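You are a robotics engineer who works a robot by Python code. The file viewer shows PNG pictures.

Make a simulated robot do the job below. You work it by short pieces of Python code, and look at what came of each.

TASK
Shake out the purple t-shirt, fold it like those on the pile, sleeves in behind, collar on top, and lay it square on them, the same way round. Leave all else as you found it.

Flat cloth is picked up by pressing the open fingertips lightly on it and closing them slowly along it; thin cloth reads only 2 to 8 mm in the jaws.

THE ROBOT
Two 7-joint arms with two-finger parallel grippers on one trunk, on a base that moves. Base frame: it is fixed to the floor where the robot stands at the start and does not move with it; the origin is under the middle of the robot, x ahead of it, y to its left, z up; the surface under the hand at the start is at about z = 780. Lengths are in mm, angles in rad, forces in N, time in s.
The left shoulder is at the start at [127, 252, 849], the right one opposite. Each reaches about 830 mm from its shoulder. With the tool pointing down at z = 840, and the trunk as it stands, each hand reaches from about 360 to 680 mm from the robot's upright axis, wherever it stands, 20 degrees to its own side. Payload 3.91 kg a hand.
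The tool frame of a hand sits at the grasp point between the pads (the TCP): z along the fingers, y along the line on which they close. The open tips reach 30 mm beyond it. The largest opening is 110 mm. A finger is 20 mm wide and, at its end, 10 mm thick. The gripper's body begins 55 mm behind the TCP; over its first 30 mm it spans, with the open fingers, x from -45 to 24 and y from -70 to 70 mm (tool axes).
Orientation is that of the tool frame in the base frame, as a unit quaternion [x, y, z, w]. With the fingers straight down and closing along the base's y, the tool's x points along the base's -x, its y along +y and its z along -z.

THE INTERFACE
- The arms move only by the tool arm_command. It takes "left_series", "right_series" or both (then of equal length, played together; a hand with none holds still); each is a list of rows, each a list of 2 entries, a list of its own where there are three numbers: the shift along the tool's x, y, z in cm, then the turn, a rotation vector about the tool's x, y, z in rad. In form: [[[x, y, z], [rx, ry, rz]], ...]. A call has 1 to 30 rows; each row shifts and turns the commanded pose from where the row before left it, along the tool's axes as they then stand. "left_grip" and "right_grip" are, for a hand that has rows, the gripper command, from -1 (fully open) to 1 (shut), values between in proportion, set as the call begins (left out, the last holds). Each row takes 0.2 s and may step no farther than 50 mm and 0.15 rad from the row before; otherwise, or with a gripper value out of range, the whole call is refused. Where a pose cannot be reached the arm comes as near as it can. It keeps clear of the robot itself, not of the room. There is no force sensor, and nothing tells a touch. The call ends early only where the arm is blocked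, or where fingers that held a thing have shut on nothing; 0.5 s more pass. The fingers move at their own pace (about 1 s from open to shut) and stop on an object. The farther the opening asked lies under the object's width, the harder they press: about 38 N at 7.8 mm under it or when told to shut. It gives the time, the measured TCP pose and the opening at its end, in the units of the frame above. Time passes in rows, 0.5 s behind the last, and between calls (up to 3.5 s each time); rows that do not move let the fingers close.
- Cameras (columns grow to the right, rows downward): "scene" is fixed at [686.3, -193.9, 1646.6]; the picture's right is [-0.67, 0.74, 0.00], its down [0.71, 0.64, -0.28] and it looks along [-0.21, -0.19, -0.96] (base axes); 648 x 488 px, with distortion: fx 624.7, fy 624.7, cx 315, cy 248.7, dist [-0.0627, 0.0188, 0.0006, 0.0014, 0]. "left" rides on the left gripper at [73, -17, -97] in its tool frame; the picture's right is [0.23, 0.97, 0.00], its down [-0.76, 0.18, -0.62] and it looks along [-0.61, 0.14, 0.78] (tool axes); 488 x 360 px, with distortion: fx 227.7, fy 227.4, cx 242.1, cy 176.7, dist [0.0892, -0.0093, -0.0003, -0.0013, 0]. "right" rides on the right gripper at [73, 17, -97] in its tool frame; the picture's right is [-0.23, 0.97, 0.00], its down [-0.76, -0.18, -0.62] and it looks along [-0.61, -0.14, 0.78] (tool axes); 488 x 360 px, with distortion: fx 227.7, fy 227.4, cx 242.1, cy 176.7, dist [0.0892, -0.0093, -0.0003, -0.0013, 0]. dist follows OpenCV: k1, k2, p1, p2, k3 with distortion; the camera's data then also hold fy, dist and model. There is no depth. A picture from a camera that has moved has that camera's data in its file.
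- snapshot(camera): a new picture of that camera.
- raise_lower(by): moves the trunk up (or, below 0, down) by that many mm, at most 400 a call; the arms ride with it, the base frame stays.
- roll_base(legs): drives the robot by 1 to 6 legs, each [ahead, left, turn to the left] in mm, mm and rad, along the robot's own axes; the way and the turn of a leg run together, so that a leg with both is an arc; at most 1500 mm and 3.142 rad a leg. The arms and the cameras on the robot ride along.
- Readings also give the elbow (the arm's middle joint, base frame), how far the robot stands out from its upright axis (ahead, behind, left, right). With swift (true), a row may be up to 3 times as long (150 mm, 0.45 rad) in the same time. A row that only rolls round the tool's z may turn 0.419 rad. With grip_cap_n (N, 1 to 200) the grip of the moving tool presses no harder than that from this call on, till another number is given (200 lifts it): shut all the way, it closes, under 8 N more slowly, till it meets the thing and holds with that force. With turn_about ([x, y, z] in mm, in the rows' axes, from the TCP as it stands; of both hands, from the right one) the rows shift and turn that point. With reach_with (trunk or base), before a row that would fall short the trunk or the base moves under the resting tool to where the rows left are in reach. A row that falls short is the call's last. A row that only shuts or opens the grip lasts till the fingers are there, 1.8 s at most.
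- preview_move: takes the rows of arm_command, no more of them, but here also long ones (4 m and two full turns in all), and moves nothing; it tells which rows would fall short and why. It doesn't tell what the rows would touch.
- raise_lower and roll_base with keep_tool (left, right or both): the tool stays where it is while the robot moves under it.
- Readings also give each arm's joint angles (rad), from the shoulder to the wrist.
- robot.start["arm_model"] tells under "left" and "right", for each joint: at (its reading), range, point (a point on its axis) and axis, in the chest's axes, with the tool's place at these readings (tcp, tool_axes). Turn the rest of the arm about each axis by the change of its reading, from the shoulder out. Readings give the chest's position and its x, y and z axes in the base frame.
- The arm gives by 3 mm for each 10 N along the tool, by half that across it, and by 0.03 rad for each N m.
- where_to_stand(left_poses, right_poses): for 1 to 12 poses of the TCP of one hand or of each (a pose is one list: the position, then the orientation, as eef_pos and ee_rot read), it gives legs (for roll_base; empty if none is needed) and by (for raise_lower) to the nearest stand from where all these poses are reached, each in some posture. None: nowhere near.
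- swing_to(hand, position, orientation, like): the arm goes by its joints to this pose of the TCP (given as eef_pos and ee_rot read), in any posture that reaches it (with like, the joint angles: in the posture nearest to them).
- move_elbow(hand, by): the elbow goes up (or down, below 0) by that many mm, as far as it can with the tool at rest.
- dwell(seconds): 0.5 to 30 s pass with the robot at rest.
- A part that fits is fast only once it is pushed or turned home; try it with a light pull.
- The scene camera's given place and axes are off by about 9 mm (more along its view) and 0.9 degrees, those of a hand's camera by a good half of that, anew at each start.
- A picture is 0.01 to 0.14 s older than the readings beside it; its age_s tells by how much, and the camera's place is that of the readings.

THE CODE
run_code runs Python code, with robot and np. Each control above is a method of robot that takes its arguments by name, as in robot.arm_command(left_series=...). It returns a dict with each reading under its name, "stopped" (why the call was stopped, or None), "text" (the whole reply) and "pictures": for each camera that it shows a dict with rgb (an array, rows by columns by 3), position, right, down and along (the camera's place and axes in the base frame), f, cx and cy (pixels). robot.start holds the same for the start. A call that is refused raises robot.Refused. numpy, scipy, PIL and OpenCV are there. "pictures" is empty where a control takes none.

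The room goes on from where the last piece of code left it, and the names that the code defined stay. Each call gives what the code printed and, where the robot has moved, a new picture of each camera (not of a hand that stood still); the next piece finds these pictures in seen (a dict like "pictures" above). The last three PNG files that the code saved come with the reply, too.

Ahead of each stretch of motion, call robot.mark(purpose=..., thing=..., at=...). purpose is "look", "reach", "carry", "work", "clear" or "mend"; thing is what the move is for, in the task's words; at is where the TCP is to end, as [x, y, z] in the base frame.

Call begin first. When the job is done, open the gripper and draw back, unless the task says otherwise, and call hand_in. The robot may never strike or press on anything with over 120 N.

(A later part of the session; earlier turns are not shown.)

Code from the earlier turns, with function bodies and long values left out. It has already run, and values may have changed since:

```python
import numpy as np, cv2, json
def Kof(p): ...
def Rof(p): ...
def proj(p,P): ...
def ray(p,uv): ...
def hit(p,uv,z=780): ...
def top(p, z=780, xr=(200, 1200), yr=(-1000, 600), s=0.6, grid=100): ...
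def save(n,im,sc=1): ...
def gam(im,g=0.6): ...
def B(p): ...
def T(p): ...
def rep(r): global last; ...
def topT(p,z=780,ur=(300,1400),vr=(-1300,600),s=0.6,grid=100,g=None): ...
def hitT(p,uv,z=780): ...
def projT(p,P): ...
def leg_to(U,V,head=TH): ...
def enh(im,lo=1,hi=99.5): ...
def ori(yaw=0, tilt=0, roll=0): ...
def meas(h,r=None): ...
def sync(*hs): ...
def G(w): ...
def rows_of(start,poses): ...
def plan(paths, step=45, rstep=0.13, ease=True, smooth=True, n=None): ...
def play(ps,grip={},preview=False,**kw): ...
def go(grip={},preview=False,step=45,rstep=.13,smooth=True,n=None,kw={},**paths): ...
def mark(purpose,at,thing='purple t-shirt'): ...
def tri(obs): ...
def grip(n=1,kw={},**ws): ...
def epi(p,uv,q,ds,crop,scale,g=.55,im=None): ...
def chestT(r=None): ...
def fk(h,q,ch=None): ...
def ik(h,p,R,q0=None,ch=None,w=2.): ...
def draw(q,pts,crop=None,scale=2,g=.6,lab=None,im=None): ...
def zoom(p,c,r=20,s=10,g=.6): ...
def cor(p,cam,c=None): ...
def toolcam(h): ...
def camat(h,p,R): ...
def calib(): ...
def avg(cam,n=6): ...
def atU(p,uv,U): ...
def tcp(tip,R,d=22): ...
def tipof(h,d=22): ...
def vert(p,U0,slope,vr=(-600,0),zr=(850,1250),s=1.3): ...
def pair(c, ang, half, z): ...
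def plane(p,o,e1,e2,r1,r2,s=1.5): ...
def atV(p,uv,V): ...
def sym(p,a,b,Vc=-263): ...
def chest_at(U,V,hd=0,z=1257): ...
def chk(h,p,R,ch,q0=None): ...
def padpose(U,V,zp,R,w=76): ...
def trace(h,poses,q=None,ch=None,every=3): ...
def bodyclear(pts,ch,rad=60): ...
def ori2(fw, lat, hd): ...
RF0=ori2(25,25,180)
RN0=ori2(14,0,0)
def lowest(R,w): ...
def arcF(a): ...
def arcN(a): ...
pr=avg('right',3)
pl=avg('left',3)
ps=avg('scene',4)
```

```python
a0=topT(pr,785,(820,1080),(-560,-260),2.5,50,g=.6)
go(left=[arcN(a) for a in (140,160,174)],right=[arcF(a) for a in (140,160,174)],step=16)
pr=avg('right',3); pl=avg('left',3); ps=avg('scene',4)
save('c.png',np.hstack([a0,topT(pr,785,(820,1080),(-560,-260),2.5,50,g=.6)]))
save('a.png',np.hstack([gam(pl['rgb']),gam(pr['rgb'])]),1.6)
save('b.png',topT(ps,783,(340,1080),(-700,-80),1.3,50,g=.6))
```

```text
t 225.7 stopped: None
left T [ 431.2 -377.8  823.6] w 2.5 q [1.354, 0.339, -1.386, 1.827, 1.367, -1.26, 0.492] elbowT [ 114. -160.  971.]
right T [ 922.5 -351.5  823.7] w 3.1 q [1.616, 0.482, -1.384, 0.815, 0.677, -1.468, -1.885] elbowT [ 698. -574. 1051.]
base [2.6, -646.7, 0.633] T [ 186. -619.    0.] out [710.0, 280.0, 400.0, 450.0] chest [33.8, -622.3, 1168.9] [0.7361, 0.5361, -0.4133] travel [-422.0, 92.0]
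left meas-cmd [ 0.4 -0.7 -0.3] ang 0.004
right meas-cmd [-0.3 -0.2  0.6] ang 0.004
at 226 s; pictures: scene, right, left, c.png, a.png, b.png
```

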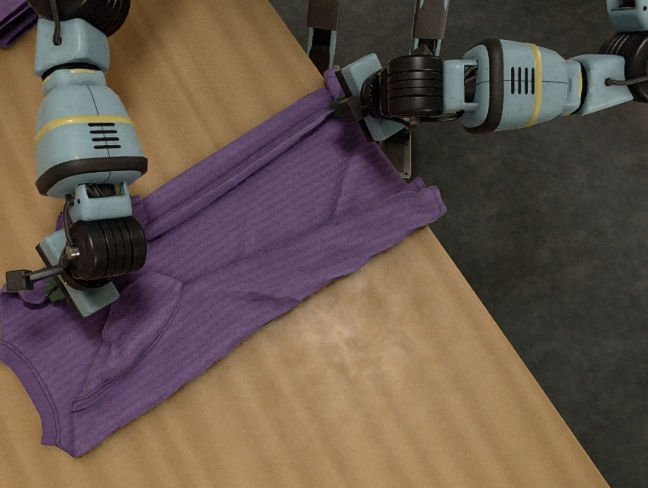

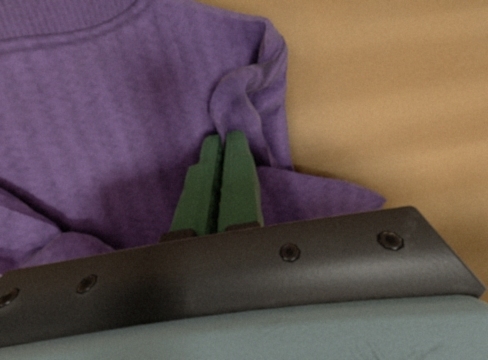

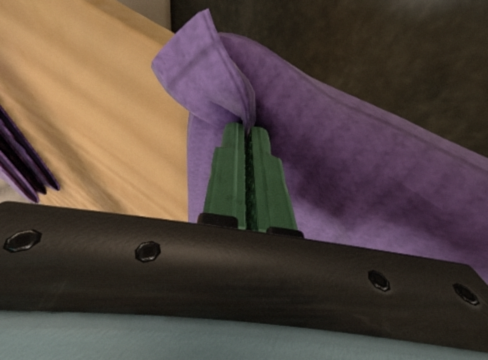

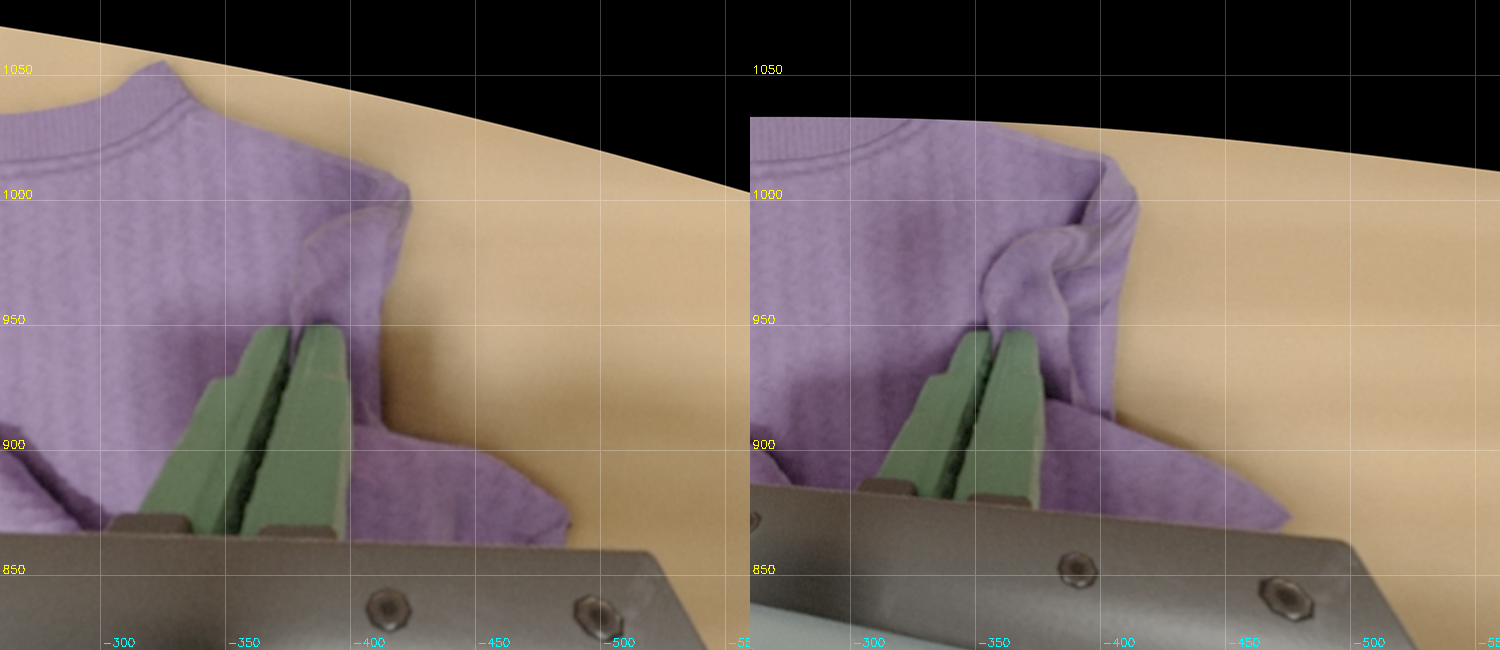

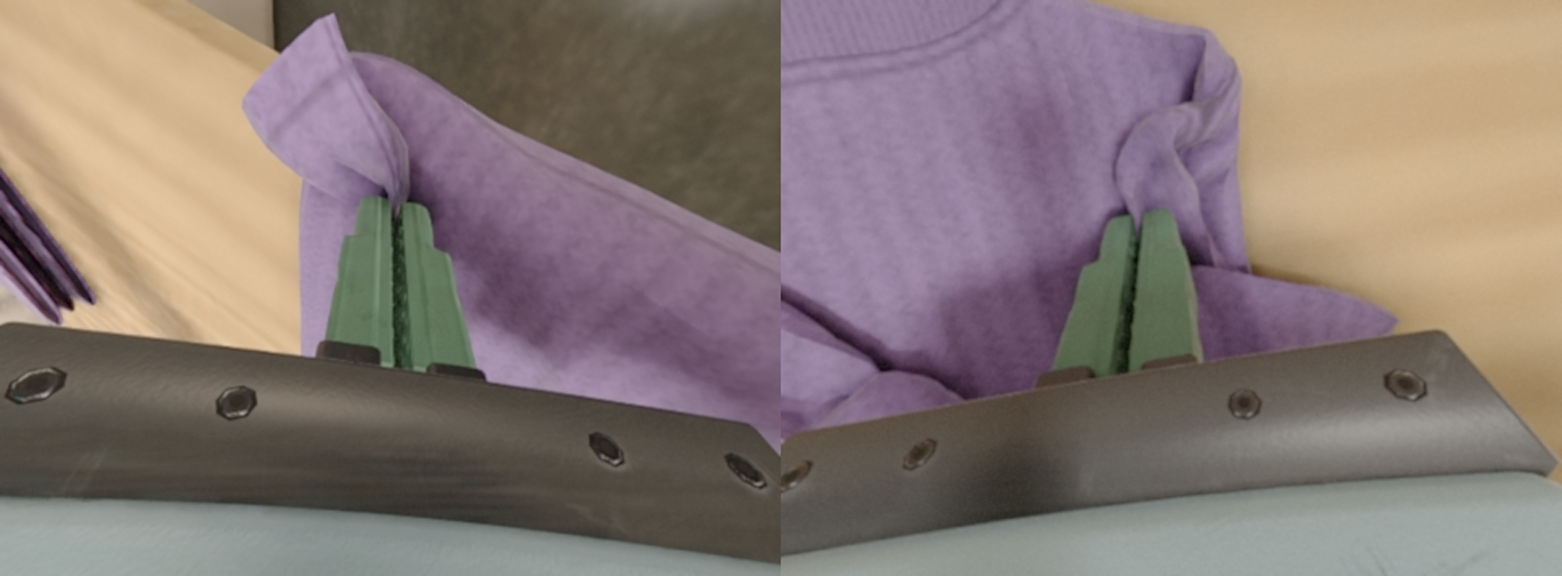

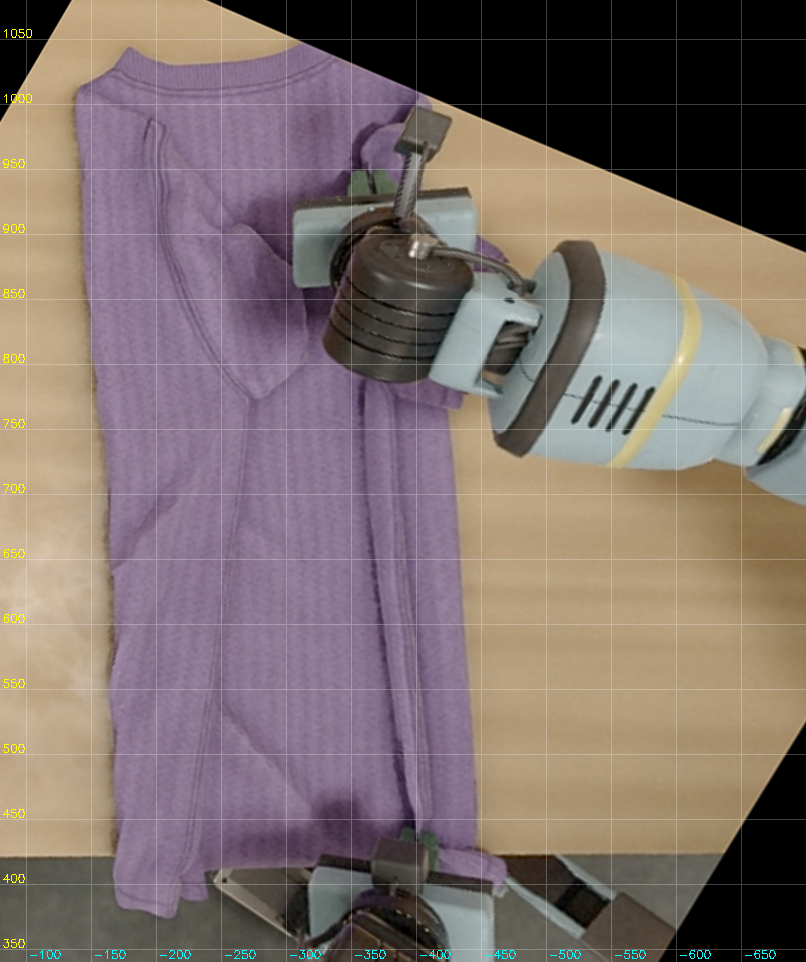

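```python
ps=avg('scene',8); pl=avg('left',6)
save('a.png',zoom(ps,(335,90),35,12))
save('b.png',enh(pl['rgb'][0:200,130:380]),4)
print(T(pl['position']))
```

```text
[ 348.27341883 -350.6088475   901.79327946]
at 226 s; pictures: a.png, b.png
```

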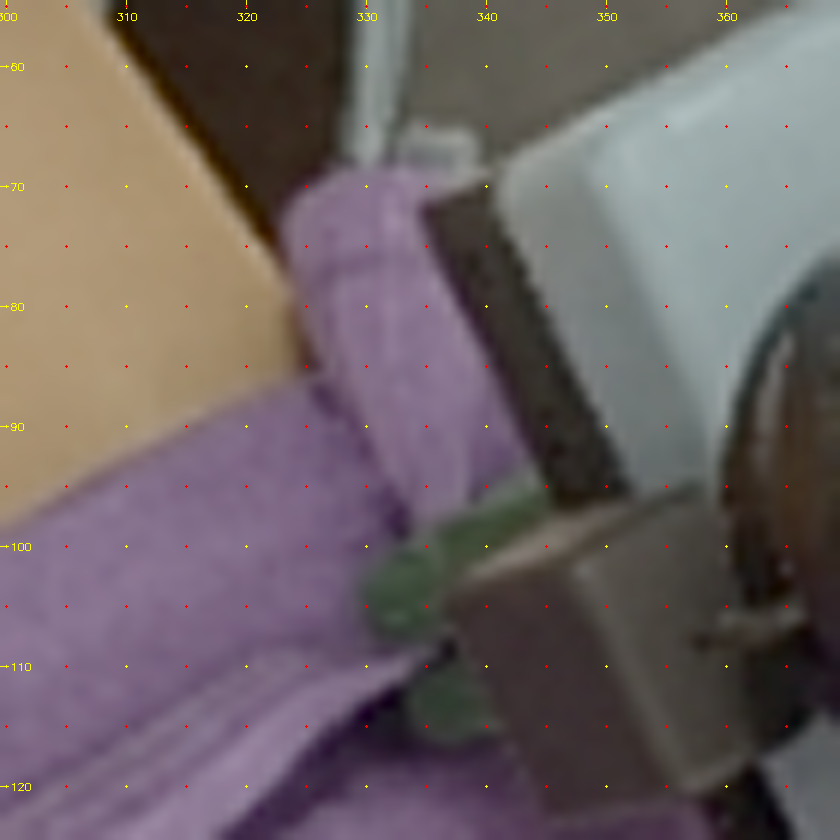

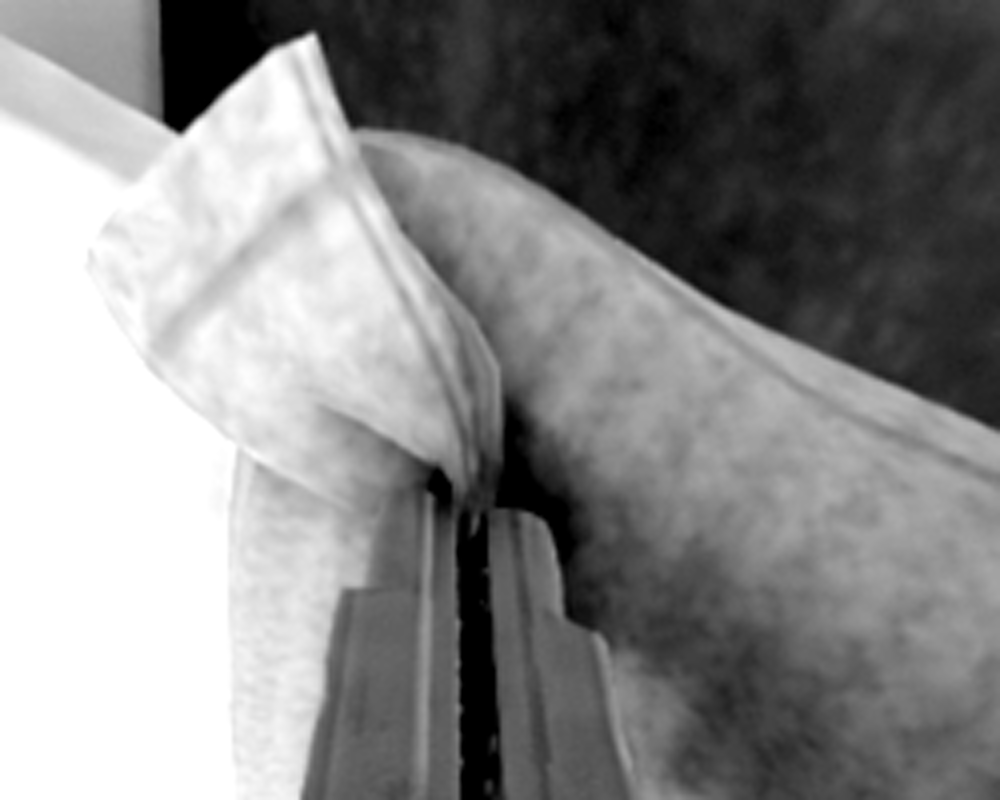

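```python
print(tri([(ps,(323,73)),(pl,(152,65))]))
RN1=ori2(22,-35,-32); RF1=ori2(33,-18,205)
wl=[tcp([432,-389,796],RN1,30)]; wr=[tcp([940,-354,797],RF1,30)]
rr=go(left=wl,right=wr,preview=True)
if 'every row' in rr['text']:
    go(left=wl,right=wr)
    pr=avg('right',3); pl=avg('left',3); ps=avg('scene',4)
    save('c.png',topT(pr,785,(820,1080),(-560,-260),2.5,50,g=.6))
    save('a.png',np.hstack([gam(pl['rgb']),gam(pr['rgb'])]),1.6)
    save('b.png',topT(ps,783,(340,1080),(-700,-80),1.3,50,g=.6))
```

```text
(array([ 422.7887506 , -460.6078316 ,  799.82539228]), [array([-0.1, -1.7]), array([4.2, 2.6])])
every row is in reach
t 227.6 stopped: None
left T [ 421.2 -374.5  818.9] w 2.5 q [1.292, 0.473, -1.401, 1.941, 1.295, -1.011, -0.059] elbowT [  66. -154.  964.]
right T [ 923.8 -346.   821. ] w 3.1 q [1.639, 0.457, -1.438, 0.764, 0.721, -1.435, -2.311] elbowT [ 694. -565. 1055.]
base [2.6, -646.7, 0.633] T [ 186. -619.    0.] out [740.0, 280.0, 440.0, 440.0] chest [33.9, -622.0, 1169.0] [0.7362, 0.536, -0.4132] travel [-422.0, 92.0]
left meas-cmd [ 0.4 -1.4  0.1] ang 0.003
right meas-cmd [0.1 0.3 0.1] ang 0.006
at 229 s; pictures: scene, right, left, c.png, a.png, b.png
```

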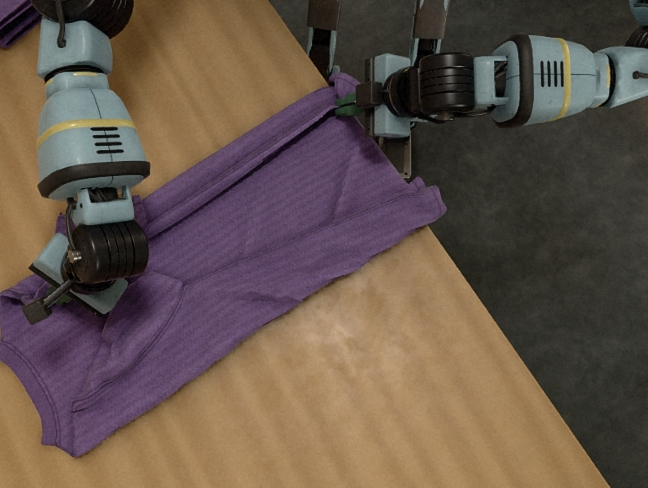

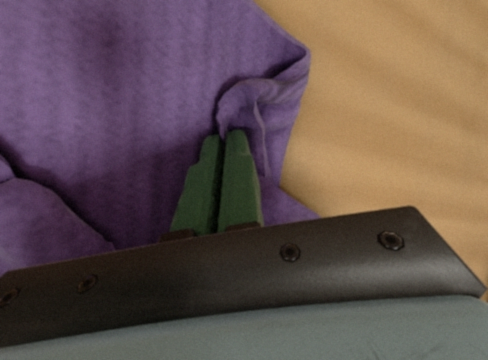

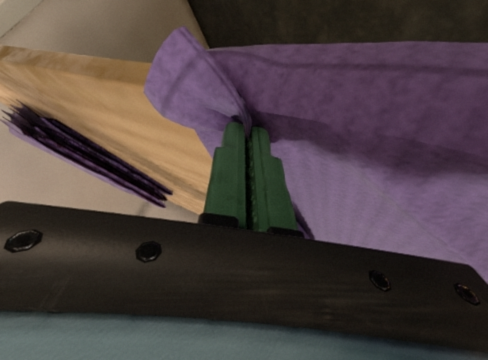

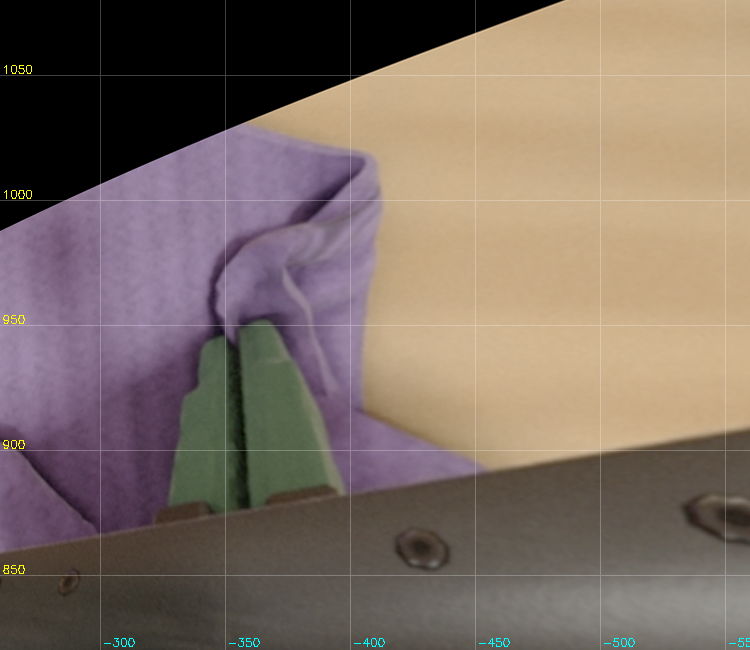

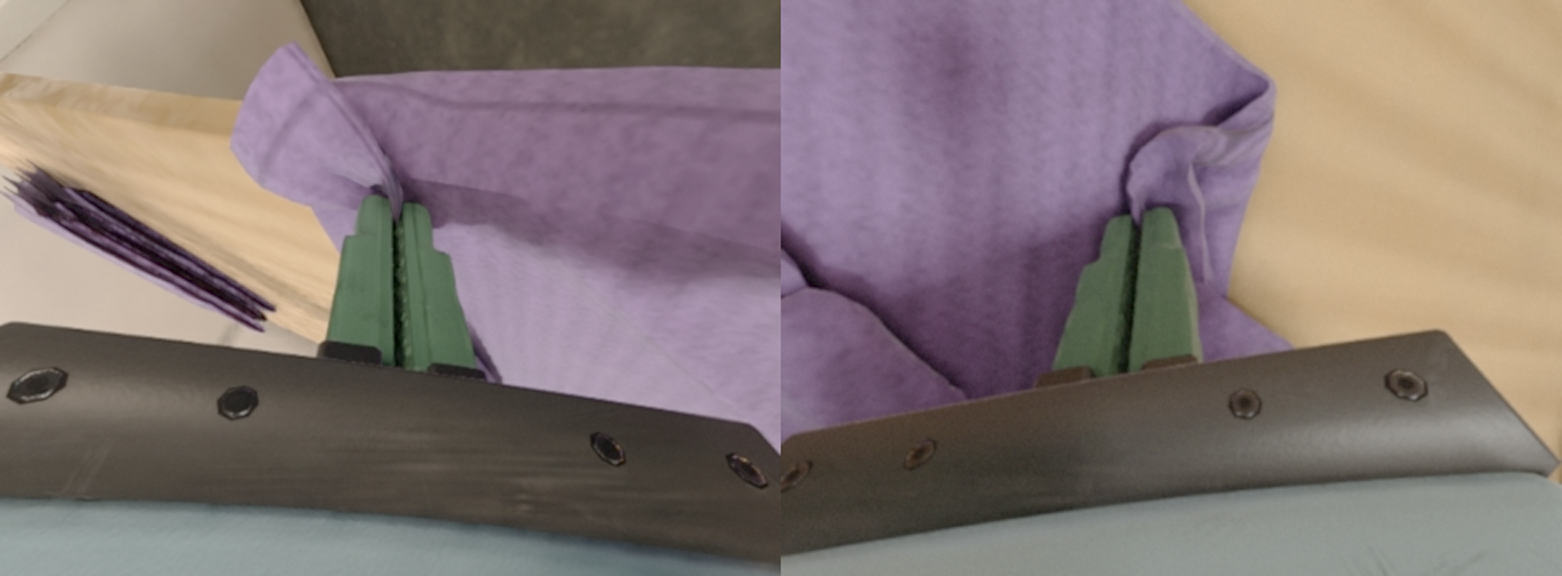

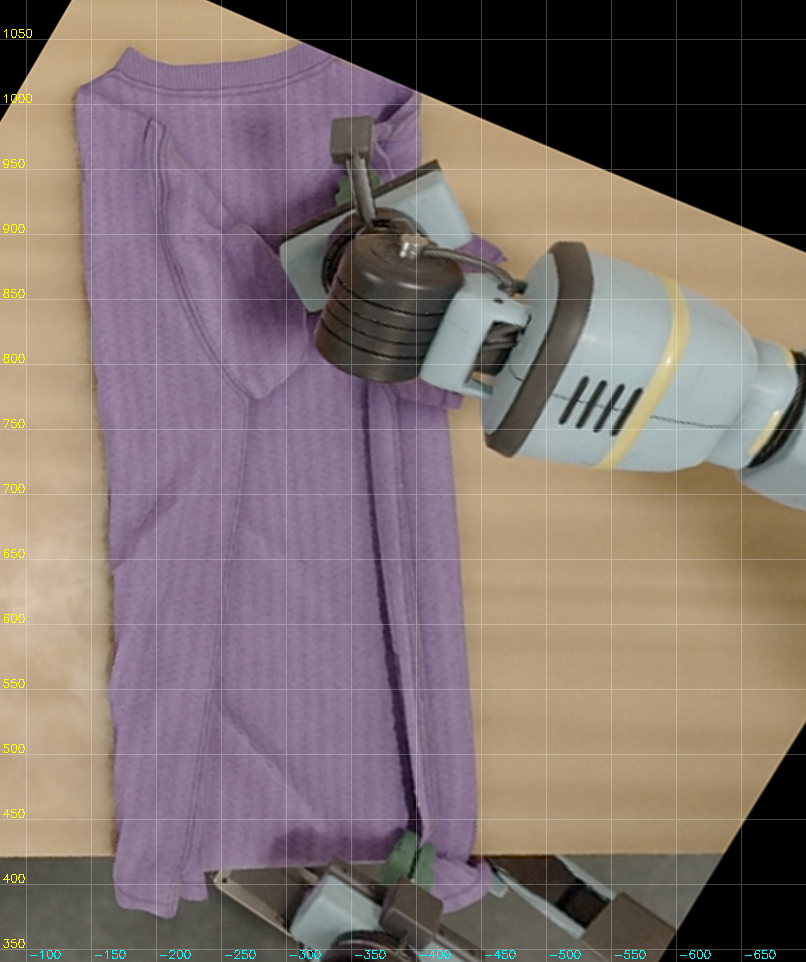

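```python
RC0=ori2(10,22,165)
mark('reach',tcp([822,-446,792],RC0,30)[0],'right sleeve of the purple t-shirt')
w=[tcp([930,-350,822],RF1,30),tcp([880,-400,865],ori2(22,0,185),30),tcp([822,-470,850],RC0,30)]
rr=go(right=w,preview=True)
grip(right=15)
go(right=w)
pr=avg('right',4); ps=avg('scene',6)
save('a.png',gam(pr['rgb']),2)
save('b.png',np.hstack([topT(ps,785,(700,1050),(-540,-280),2.5,50,g=.6),topT(pr,785,(700,1050),(-540,-280),2.5,50,g=.6)]))
```

```text
every row is in reach
t 229.7 stopped: None
left T [ 421.2 -374.6  819. ] w 2.5 q [1.292, 0.473, -1.401, 1.941, 1.297, -1.011, -0.058] elbowT [  66. -154.  964.]
right T [ 923.4 -346.2  820.4] w 15.2 q [1.635, 0.461, -1.438, 0.773, 0.719, -1.433, -2.309] elbowT [ 694. -567. 1055.]
base [2.7, -646.7, 0.633] T [ 186. -619.    0.] out [740.0, 280.0, 440.0, 450.0] chest [33.9, -622.1, 1169.0] [0.7361, 0.5361, -0.4132] travel [-422.0, 92.0]
right meas-cmd [-0.2  0.  -0.5] ang 0.005
t 232.3 stopped: None
left T [ 421.1 -374.6  819. ] w 2.5 q [1.292, 0.473, -1.401, 1.941, 1.297, -1.011, -0.058] elbowT [  66. -154.  964.]
right T [ 816.2 -481.6  877. ] w 15.2 q [1.223, 1.332, -1.023, 1.916, 1.185, -1.037, -1.323] elbowT [ 724. -850. 1099.]
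base [2.6, -646.7, 0.633] T [ 186. -619.    0.] out [530.0, 280.0, 440.0, 640.0] chest [33.8, -622.4, 1169.0] [0.7361, 0.5362, -0.413] travel [-422.0, 92.0]
right meas-cmd [-0.6 -0.6 -0.4] ang 0.002
at 232 s; pictures: scene, right, a.png, b.png
```

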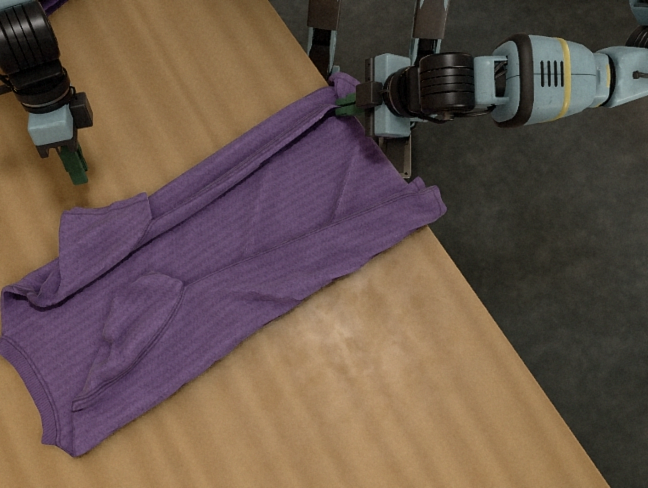

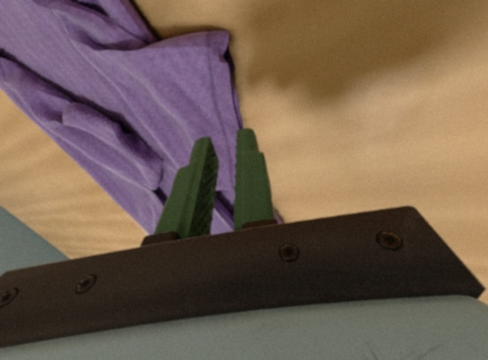

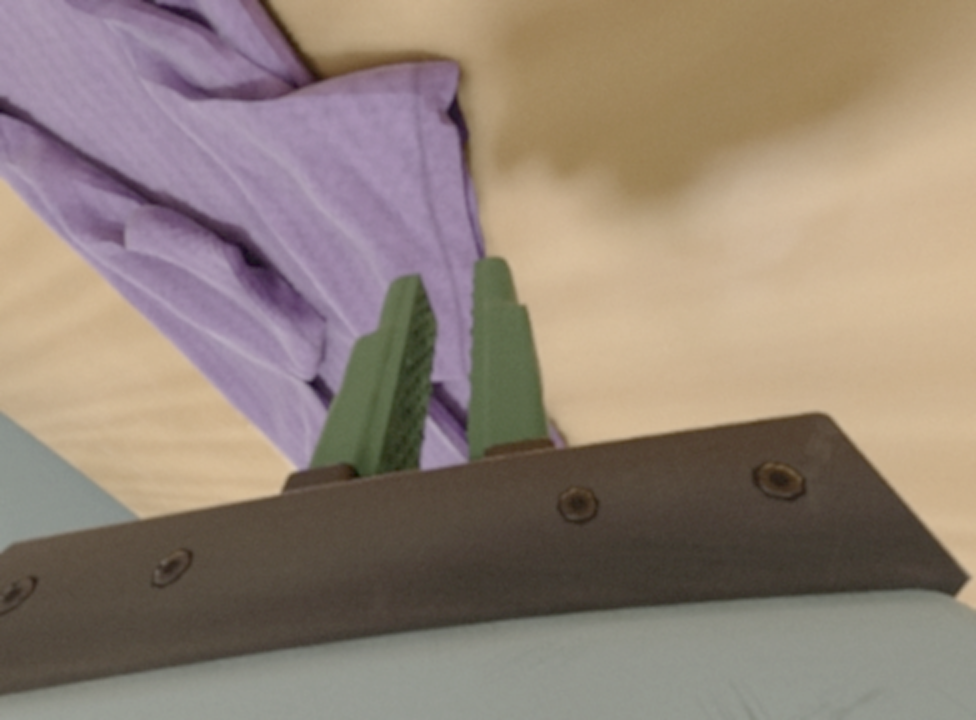

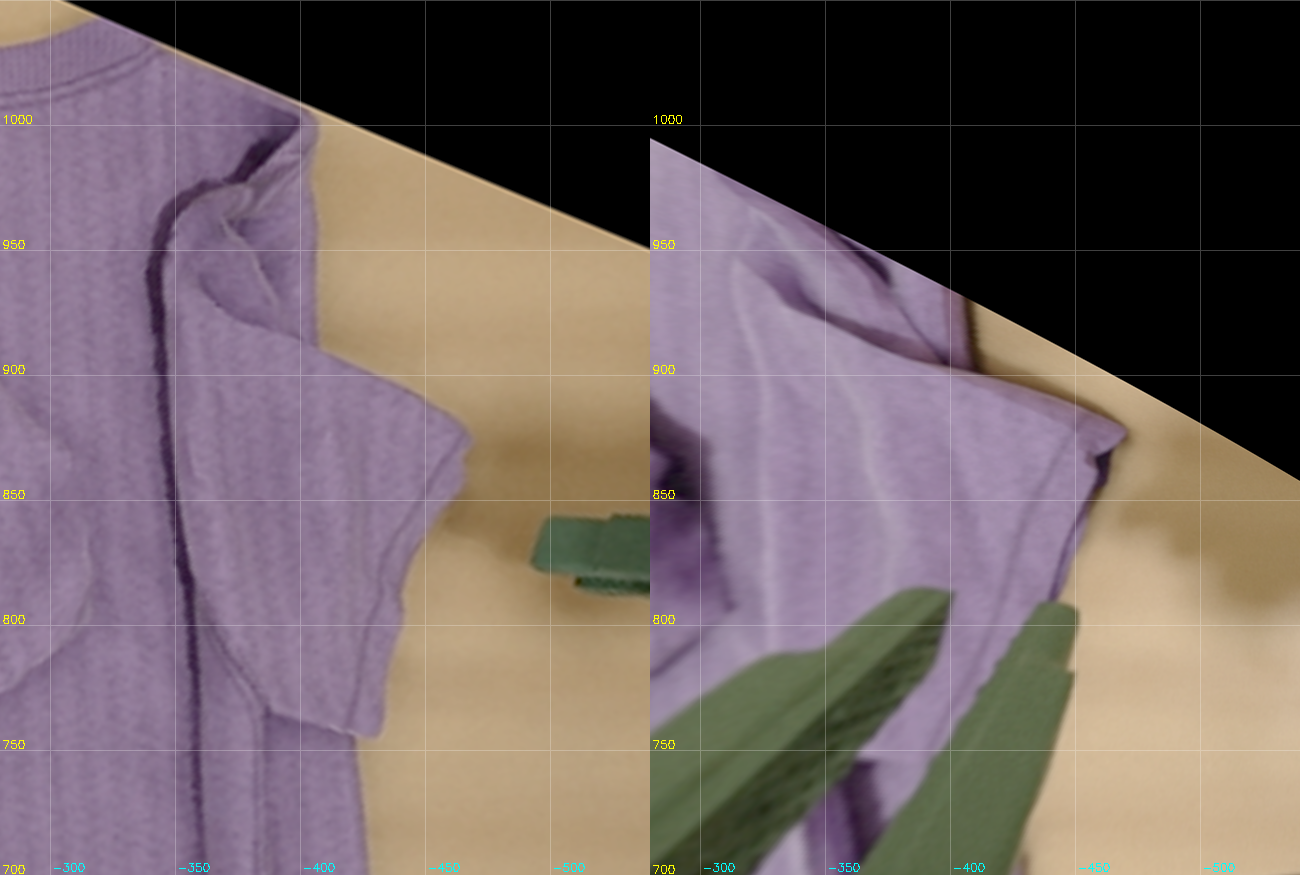

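```python
RC0=ori2(8,6,158)
zc=781.3-lowest(RC0,30); print(zc)
go(right=[tcp([833,-450,812],RC0,30),tcp([836,-444,zc],RC0,30)],grip={'right':30},step=25)
pr=avg('right',3); a=gam(pr['rgb'][20:240,120:360])
go(right=[tcp([839,-437,zc-0.5],RC0,30)],grip={'right':0},n=4)
pr=avg('right',3); ps=avg('scene',4)
save('a.png',np.hstack([a,gam(pr['rgb'][20:240,120:360])]),3)
save('b.png',topT(ps,785,(700,1050),(-540,-280),2.5,50,g=.6))
```

```text
785.9109176838575
t 234.3 stopped: None
left T [ 421.2 -374.5  819. ] w 2.5 q [1.295, 0.473, -1.4, 1.944, 1.295, -1.014, -0.054] elbowT [  66. -152.  963.]
right T [ 831.5 -447.7  816.1] w 30.1 q [1.34, 1.038, -1.129, 1.606, 1.121, -1.318, -1.293] elbowT [ 735. -765. 1052.]
base [2.7, -646.7, 0.633] T [ 186. -619.    0.] out [580.0, 280.0, 440.0, 600.0] chest [34.1, -622.0, 1167.7] [0.7353, 0.5355, -0.4154] travel [-422.0, 92.0]
right meas-cmd [-0.3 -0.6  0.6] ang 0.003
t 235.4 stopped: None
left T [ 421.1 -374.5  819. ] w 2.5 q [1.295, 0.473, -1.4, 1.944, 1.295, -1.014, -0.054] elbowT [  66. -152.  963.]
right T [ 834.9 -440.3  815.6] w 1.6 q [1.351, 1.014, -1.129, 1.571, 1.119, -1.323, -1.307] elbowT [ 735. -756. 1050.]
base [2.6, -646.7, 0.633] T [ 186. -619.    0.] out [590.0, 280.0, 440.0, 590.0] chest [34.0, -622.0, 1167.8] [0.7354, 0.5355, -0.4153] travel [-422.0, 92.0]
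right meas-cmd [ 0.1 -0.2  0.6] ang 0.003
at 235 s; pictures: scene, right, a.png, b.png
```

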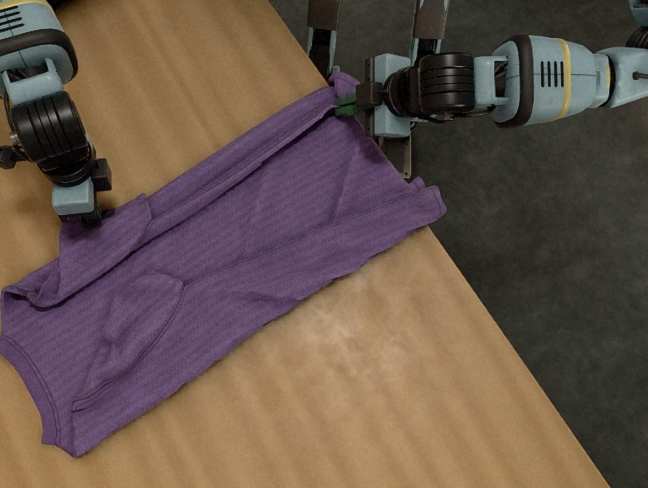

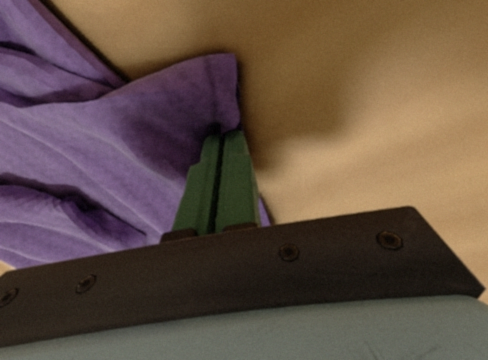

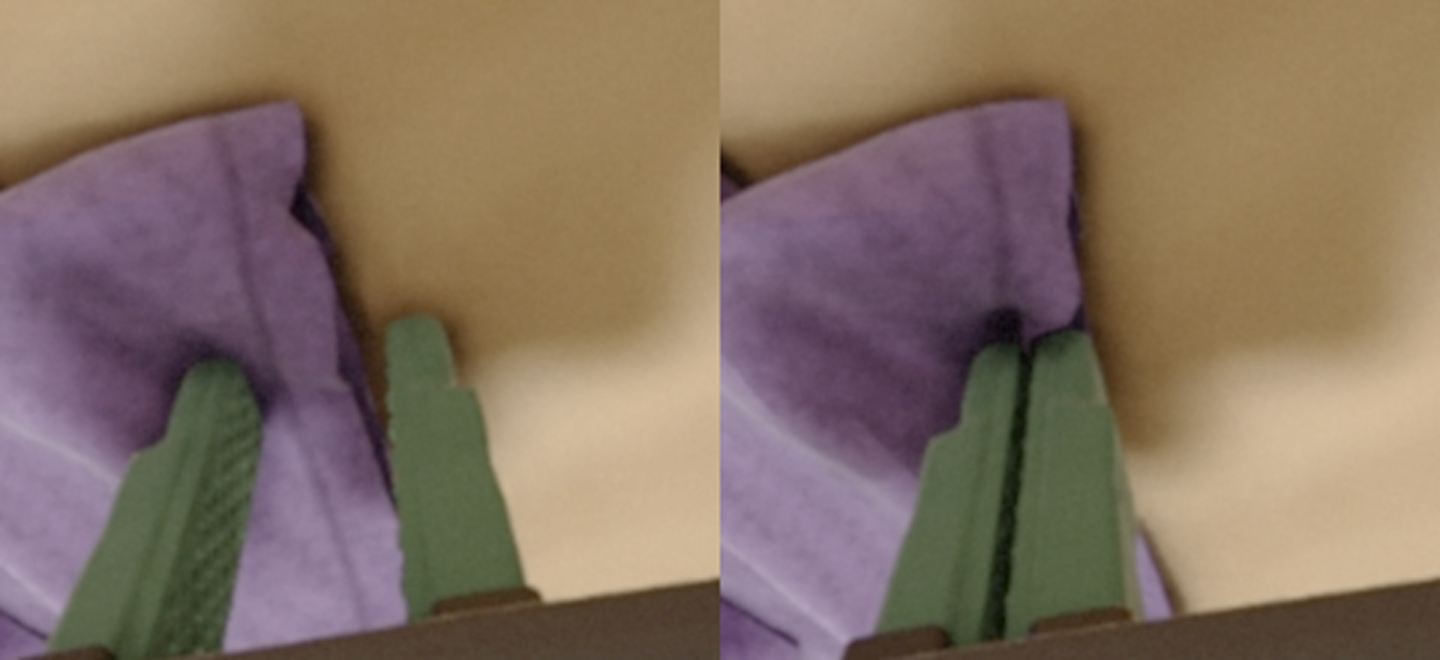

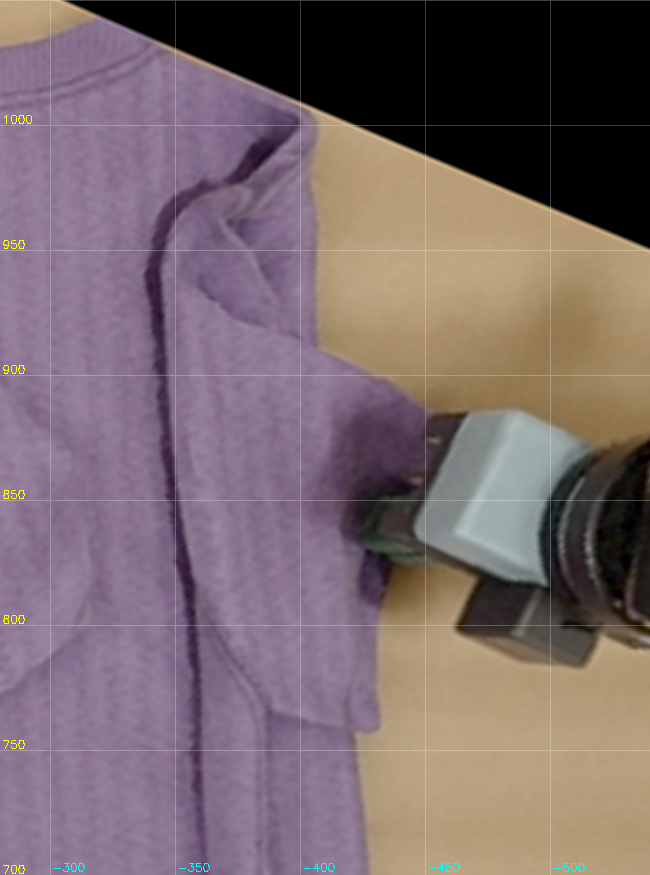

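```python
def arcS(a):
    s=a/180; c=(1-np.cos(np.radians(a)))/2
    return tcp([839-10*c,-437+165*c,786+18*s+66*np.sin(np.radians(a))],ori2(8+17*s,6-26*s,158+40*s),30)
rr=go(right=[arcS(a) for a in range(20,181,20)],preview=True)
mark('work',arcS(180)[0],'right sleeve of the purple t-shirt')
go(right=[arcS(a) for a in (15,30,45,60)],step=20)
pr=avg('right',3); ps=avg('scene',4)
save('a.png',gam(pr['rgb']),2)
save('b.png',topT(ps,785,(700,1050),(-540,-280),2.5,50,g=.6))
```

```text
every row is in reach
t 237.2 stopped: None
left T [ 421.3 -374.6  819. ] w 2.5 q [1.295, 0.473, -1.4, 1.944, 1.295, -1.014, -0.054] elbowT [  66. -152.  963.]
right T [ 829.5 -394.9  879.2] w 1.6 q [1.553, 0.859, -1.189, 1.517, 1.044, -1.618, -1.489] elbowT [ 740. -692. 1066.]
base [2.7, -646.7, 0.633] T [ 186. -619.    0.] out [620.0, 280.0, 440.0, 560.0] chest [34.2, -622.1, 1167.7] [0.7353, 0.5355, -0.4155] travel [-422.0, 92.0]
right meas-cmd [ 0.1 -0.5  0.9] ang 0.005
at 237 s; pictures: scene, right, a.png, b.png
```

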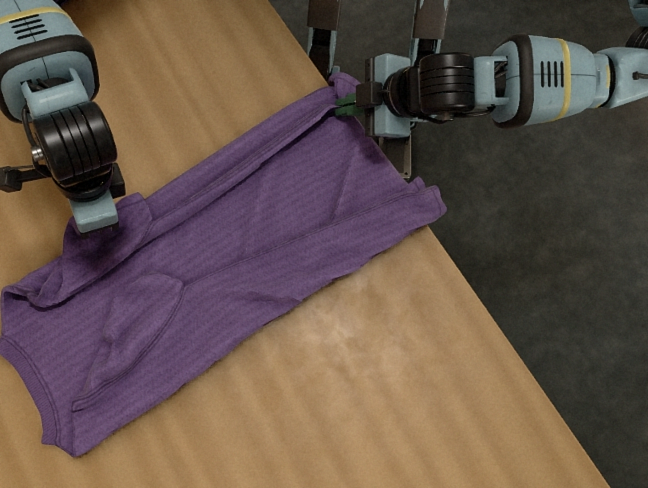

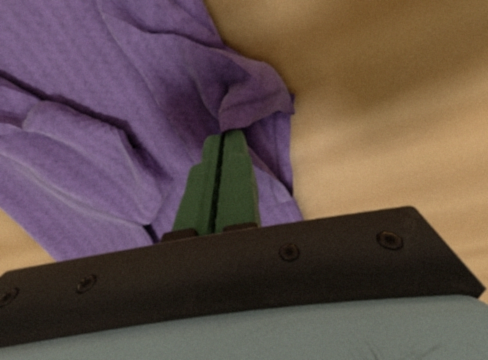

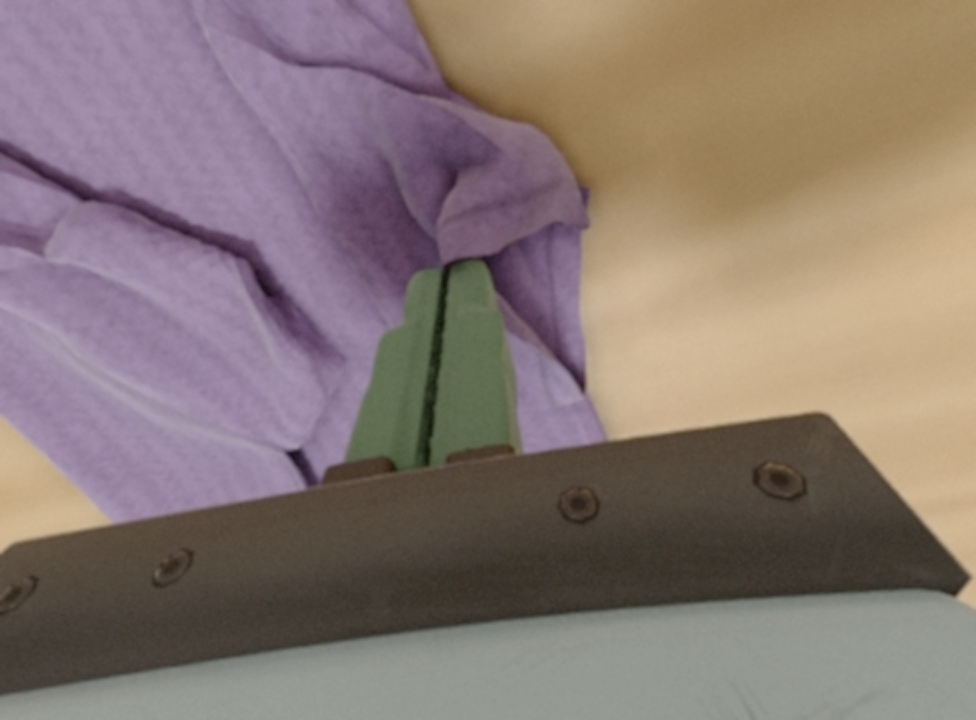

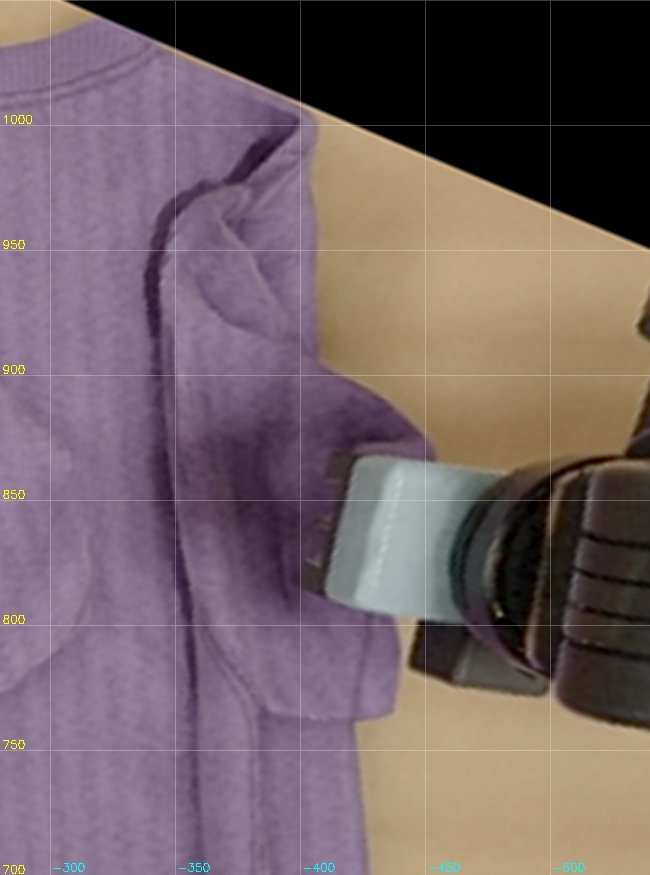

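```python
mark('mend',tcp([839,-437,783],RC0,30)[0],'right sleeve of the purple t-shirt')
go(right=[arcS(35),tcp([836,-444,806],RC0,30),tcp([835,-447,797],RC0,30)],step=25)
grip(right=36)
pr=avg('right',4); ps=avg('scene',4)
save('a.png',gam(pr['rgb'][20:240,120:360]),3)
save('b.png',topT(pr,783,(780,900),(-500,-380),6,10,g=.6))
```

```text
t 238.7 stopped: None
left T [ 421.2 -374.3  819. ] w 2.5 q [1.295, 0.475, -1.4, 1.944, 1.295, -1.014, -0.054] elbowT [  66. -152.  963.]
right T [ 830.6 -450.2  827.2] w 1.6 q [1.333, 1.052, -1.096, 1.632, 1.126, -1.347, -1.297] elbowT [ 735. -769. 1054.]
base [2.7, -646.7, 0.633] T [ 186. -619.    0.] out [580.0, 280.0, 440.0, 600.0] chest [34.2, -621.9, 1167.7] [0.7353, 0.5355, -0.4155] travel [-422.0, 92.0]
right meas-cmd [-0.2 -0.1  0.7] ang 0.004
t 239.2 stopped: None
left T [ 421.2 -374.5  819. ] w 2.5 q [1.295, 0.473, -1.4, 1.944, 1.295, -1.014, -0.054] elbowT [  66. -152.  963.]
right T [ 830.6 -450.4  827.3] w 36.3 q [1.333, 1.052, -1.096, 1.632, 1.126, -1.347, -1.297] elbowT [ 735. -769. 1054.]
base [2.6, -646.7, 0.633] T [ 186. -619.    0.] out [580.0, 280.0, 440.0, 600.0] chest [34.1, -622.0, 1167.7] [0.7353, 0.5355, -0.4155] travel [-422.0, 92.0]
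right meas-cmd [-0.2 -0.3  0.8] ang 0.004
at 239 s; pictures: scene, right, a.png, b.png
```

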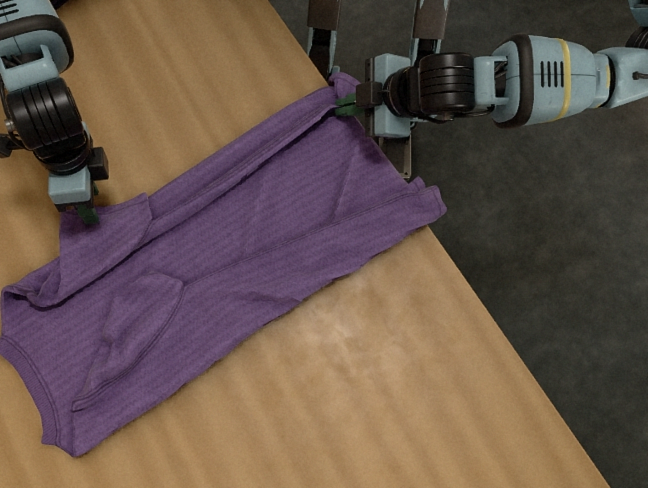

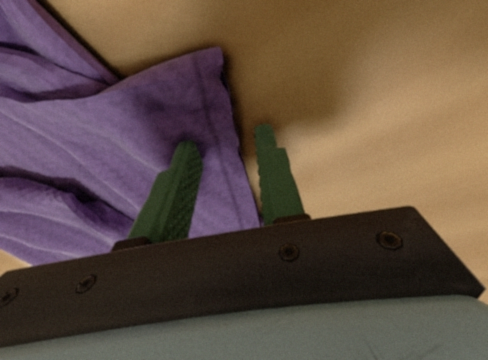

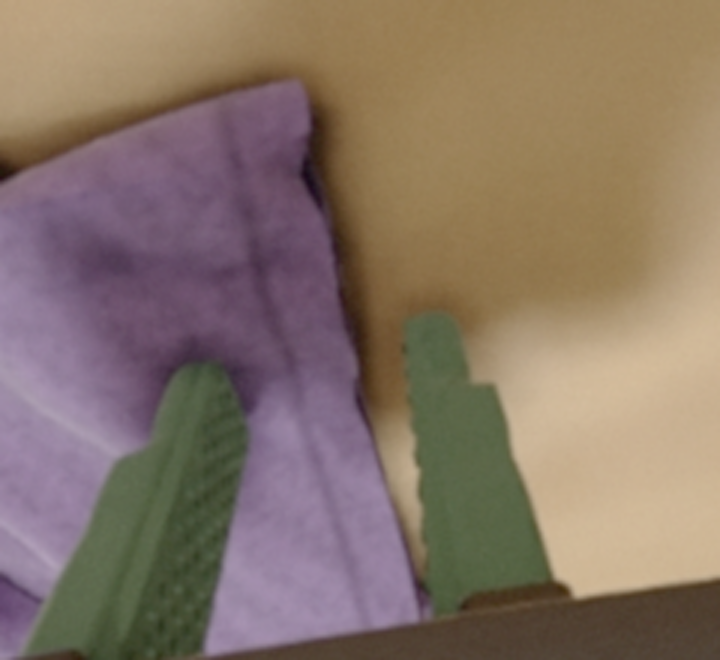

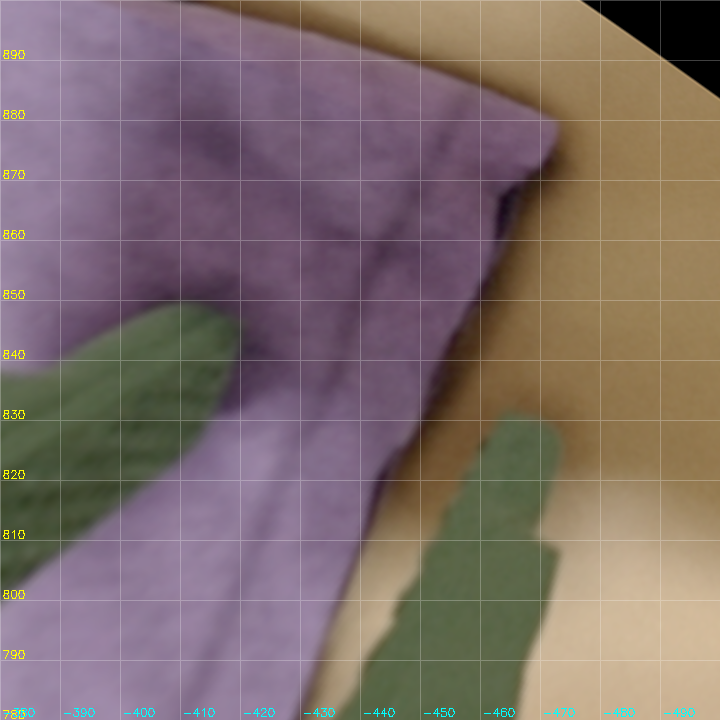

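```python
RC0=ori2(8,3,156)
go(right=[tcp([837,-442,782.5],RC0,30)],n=2)
pr=avg('right',3); a=gam(pr['rgb'][20:240,120:360])
go(right=[tcp([841,-433,782.3],RC0,30)],grip={'right':0},n=5)
pr=avg('right',3); ps=avg('scene',4)
save('a.png',np.hstack([a,gam(pr['rgb'][20:240,120:360])]),3)
```

```text
t 240.1 stopped: None
left T [ 421.2 -374.6  819.1] w 2.5 q [1.295, 0.473, -1.4, 1.944, 1.295, -1.014, -0.054] elbowT [  66. -152.  963.]
right T [ 832.5 -443.6  812.8] w 36.3 q [1.346, 0.991, -1.117, 1.559, 1.1, -1.388, -1.279] elbowT [ 734. -750. 1045.]
base [2.6, -646.7, 0.633] T [ 186. -619.    0.] out [590.0, 280.0, 440.0, 590.0] chest [34.0, -622.0, 1167.7] [0.7354, 0.5355, -0.4154] travel [-422.0, 92.0]
right meas-cmd [-0.3 -0.1  0.6] ang 0.004
t 241.5 stopped: None
left T [ 421.1 -374.6  818.8] w 2.5 q [1.29, 0.473, -1.401, 1.939, 1.297, -1.011, -0.059] elbowT [  66. -154.  964.]
right T [ 836.8 -435.1  812.8] w 2.5 q [1.372, 0.965, -1.141, 1.513, 1.105, -1.382, -1.292] elbowT [ 734. -740. 1047.]
base [2.6, -646.7, 0.633] T [ 186. -619.    0.] out [600.0, 280.0, 440.0, 580.0] chest [33.8, -622.2, 1169.3] [0.7363, 0.5362, -0.4128] travel [-422.0, 92.0]
right meas-cmd [ 0.  -0.6  0.8] ang 0.004
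at 241 s; pictures: scene, right, a.png
```

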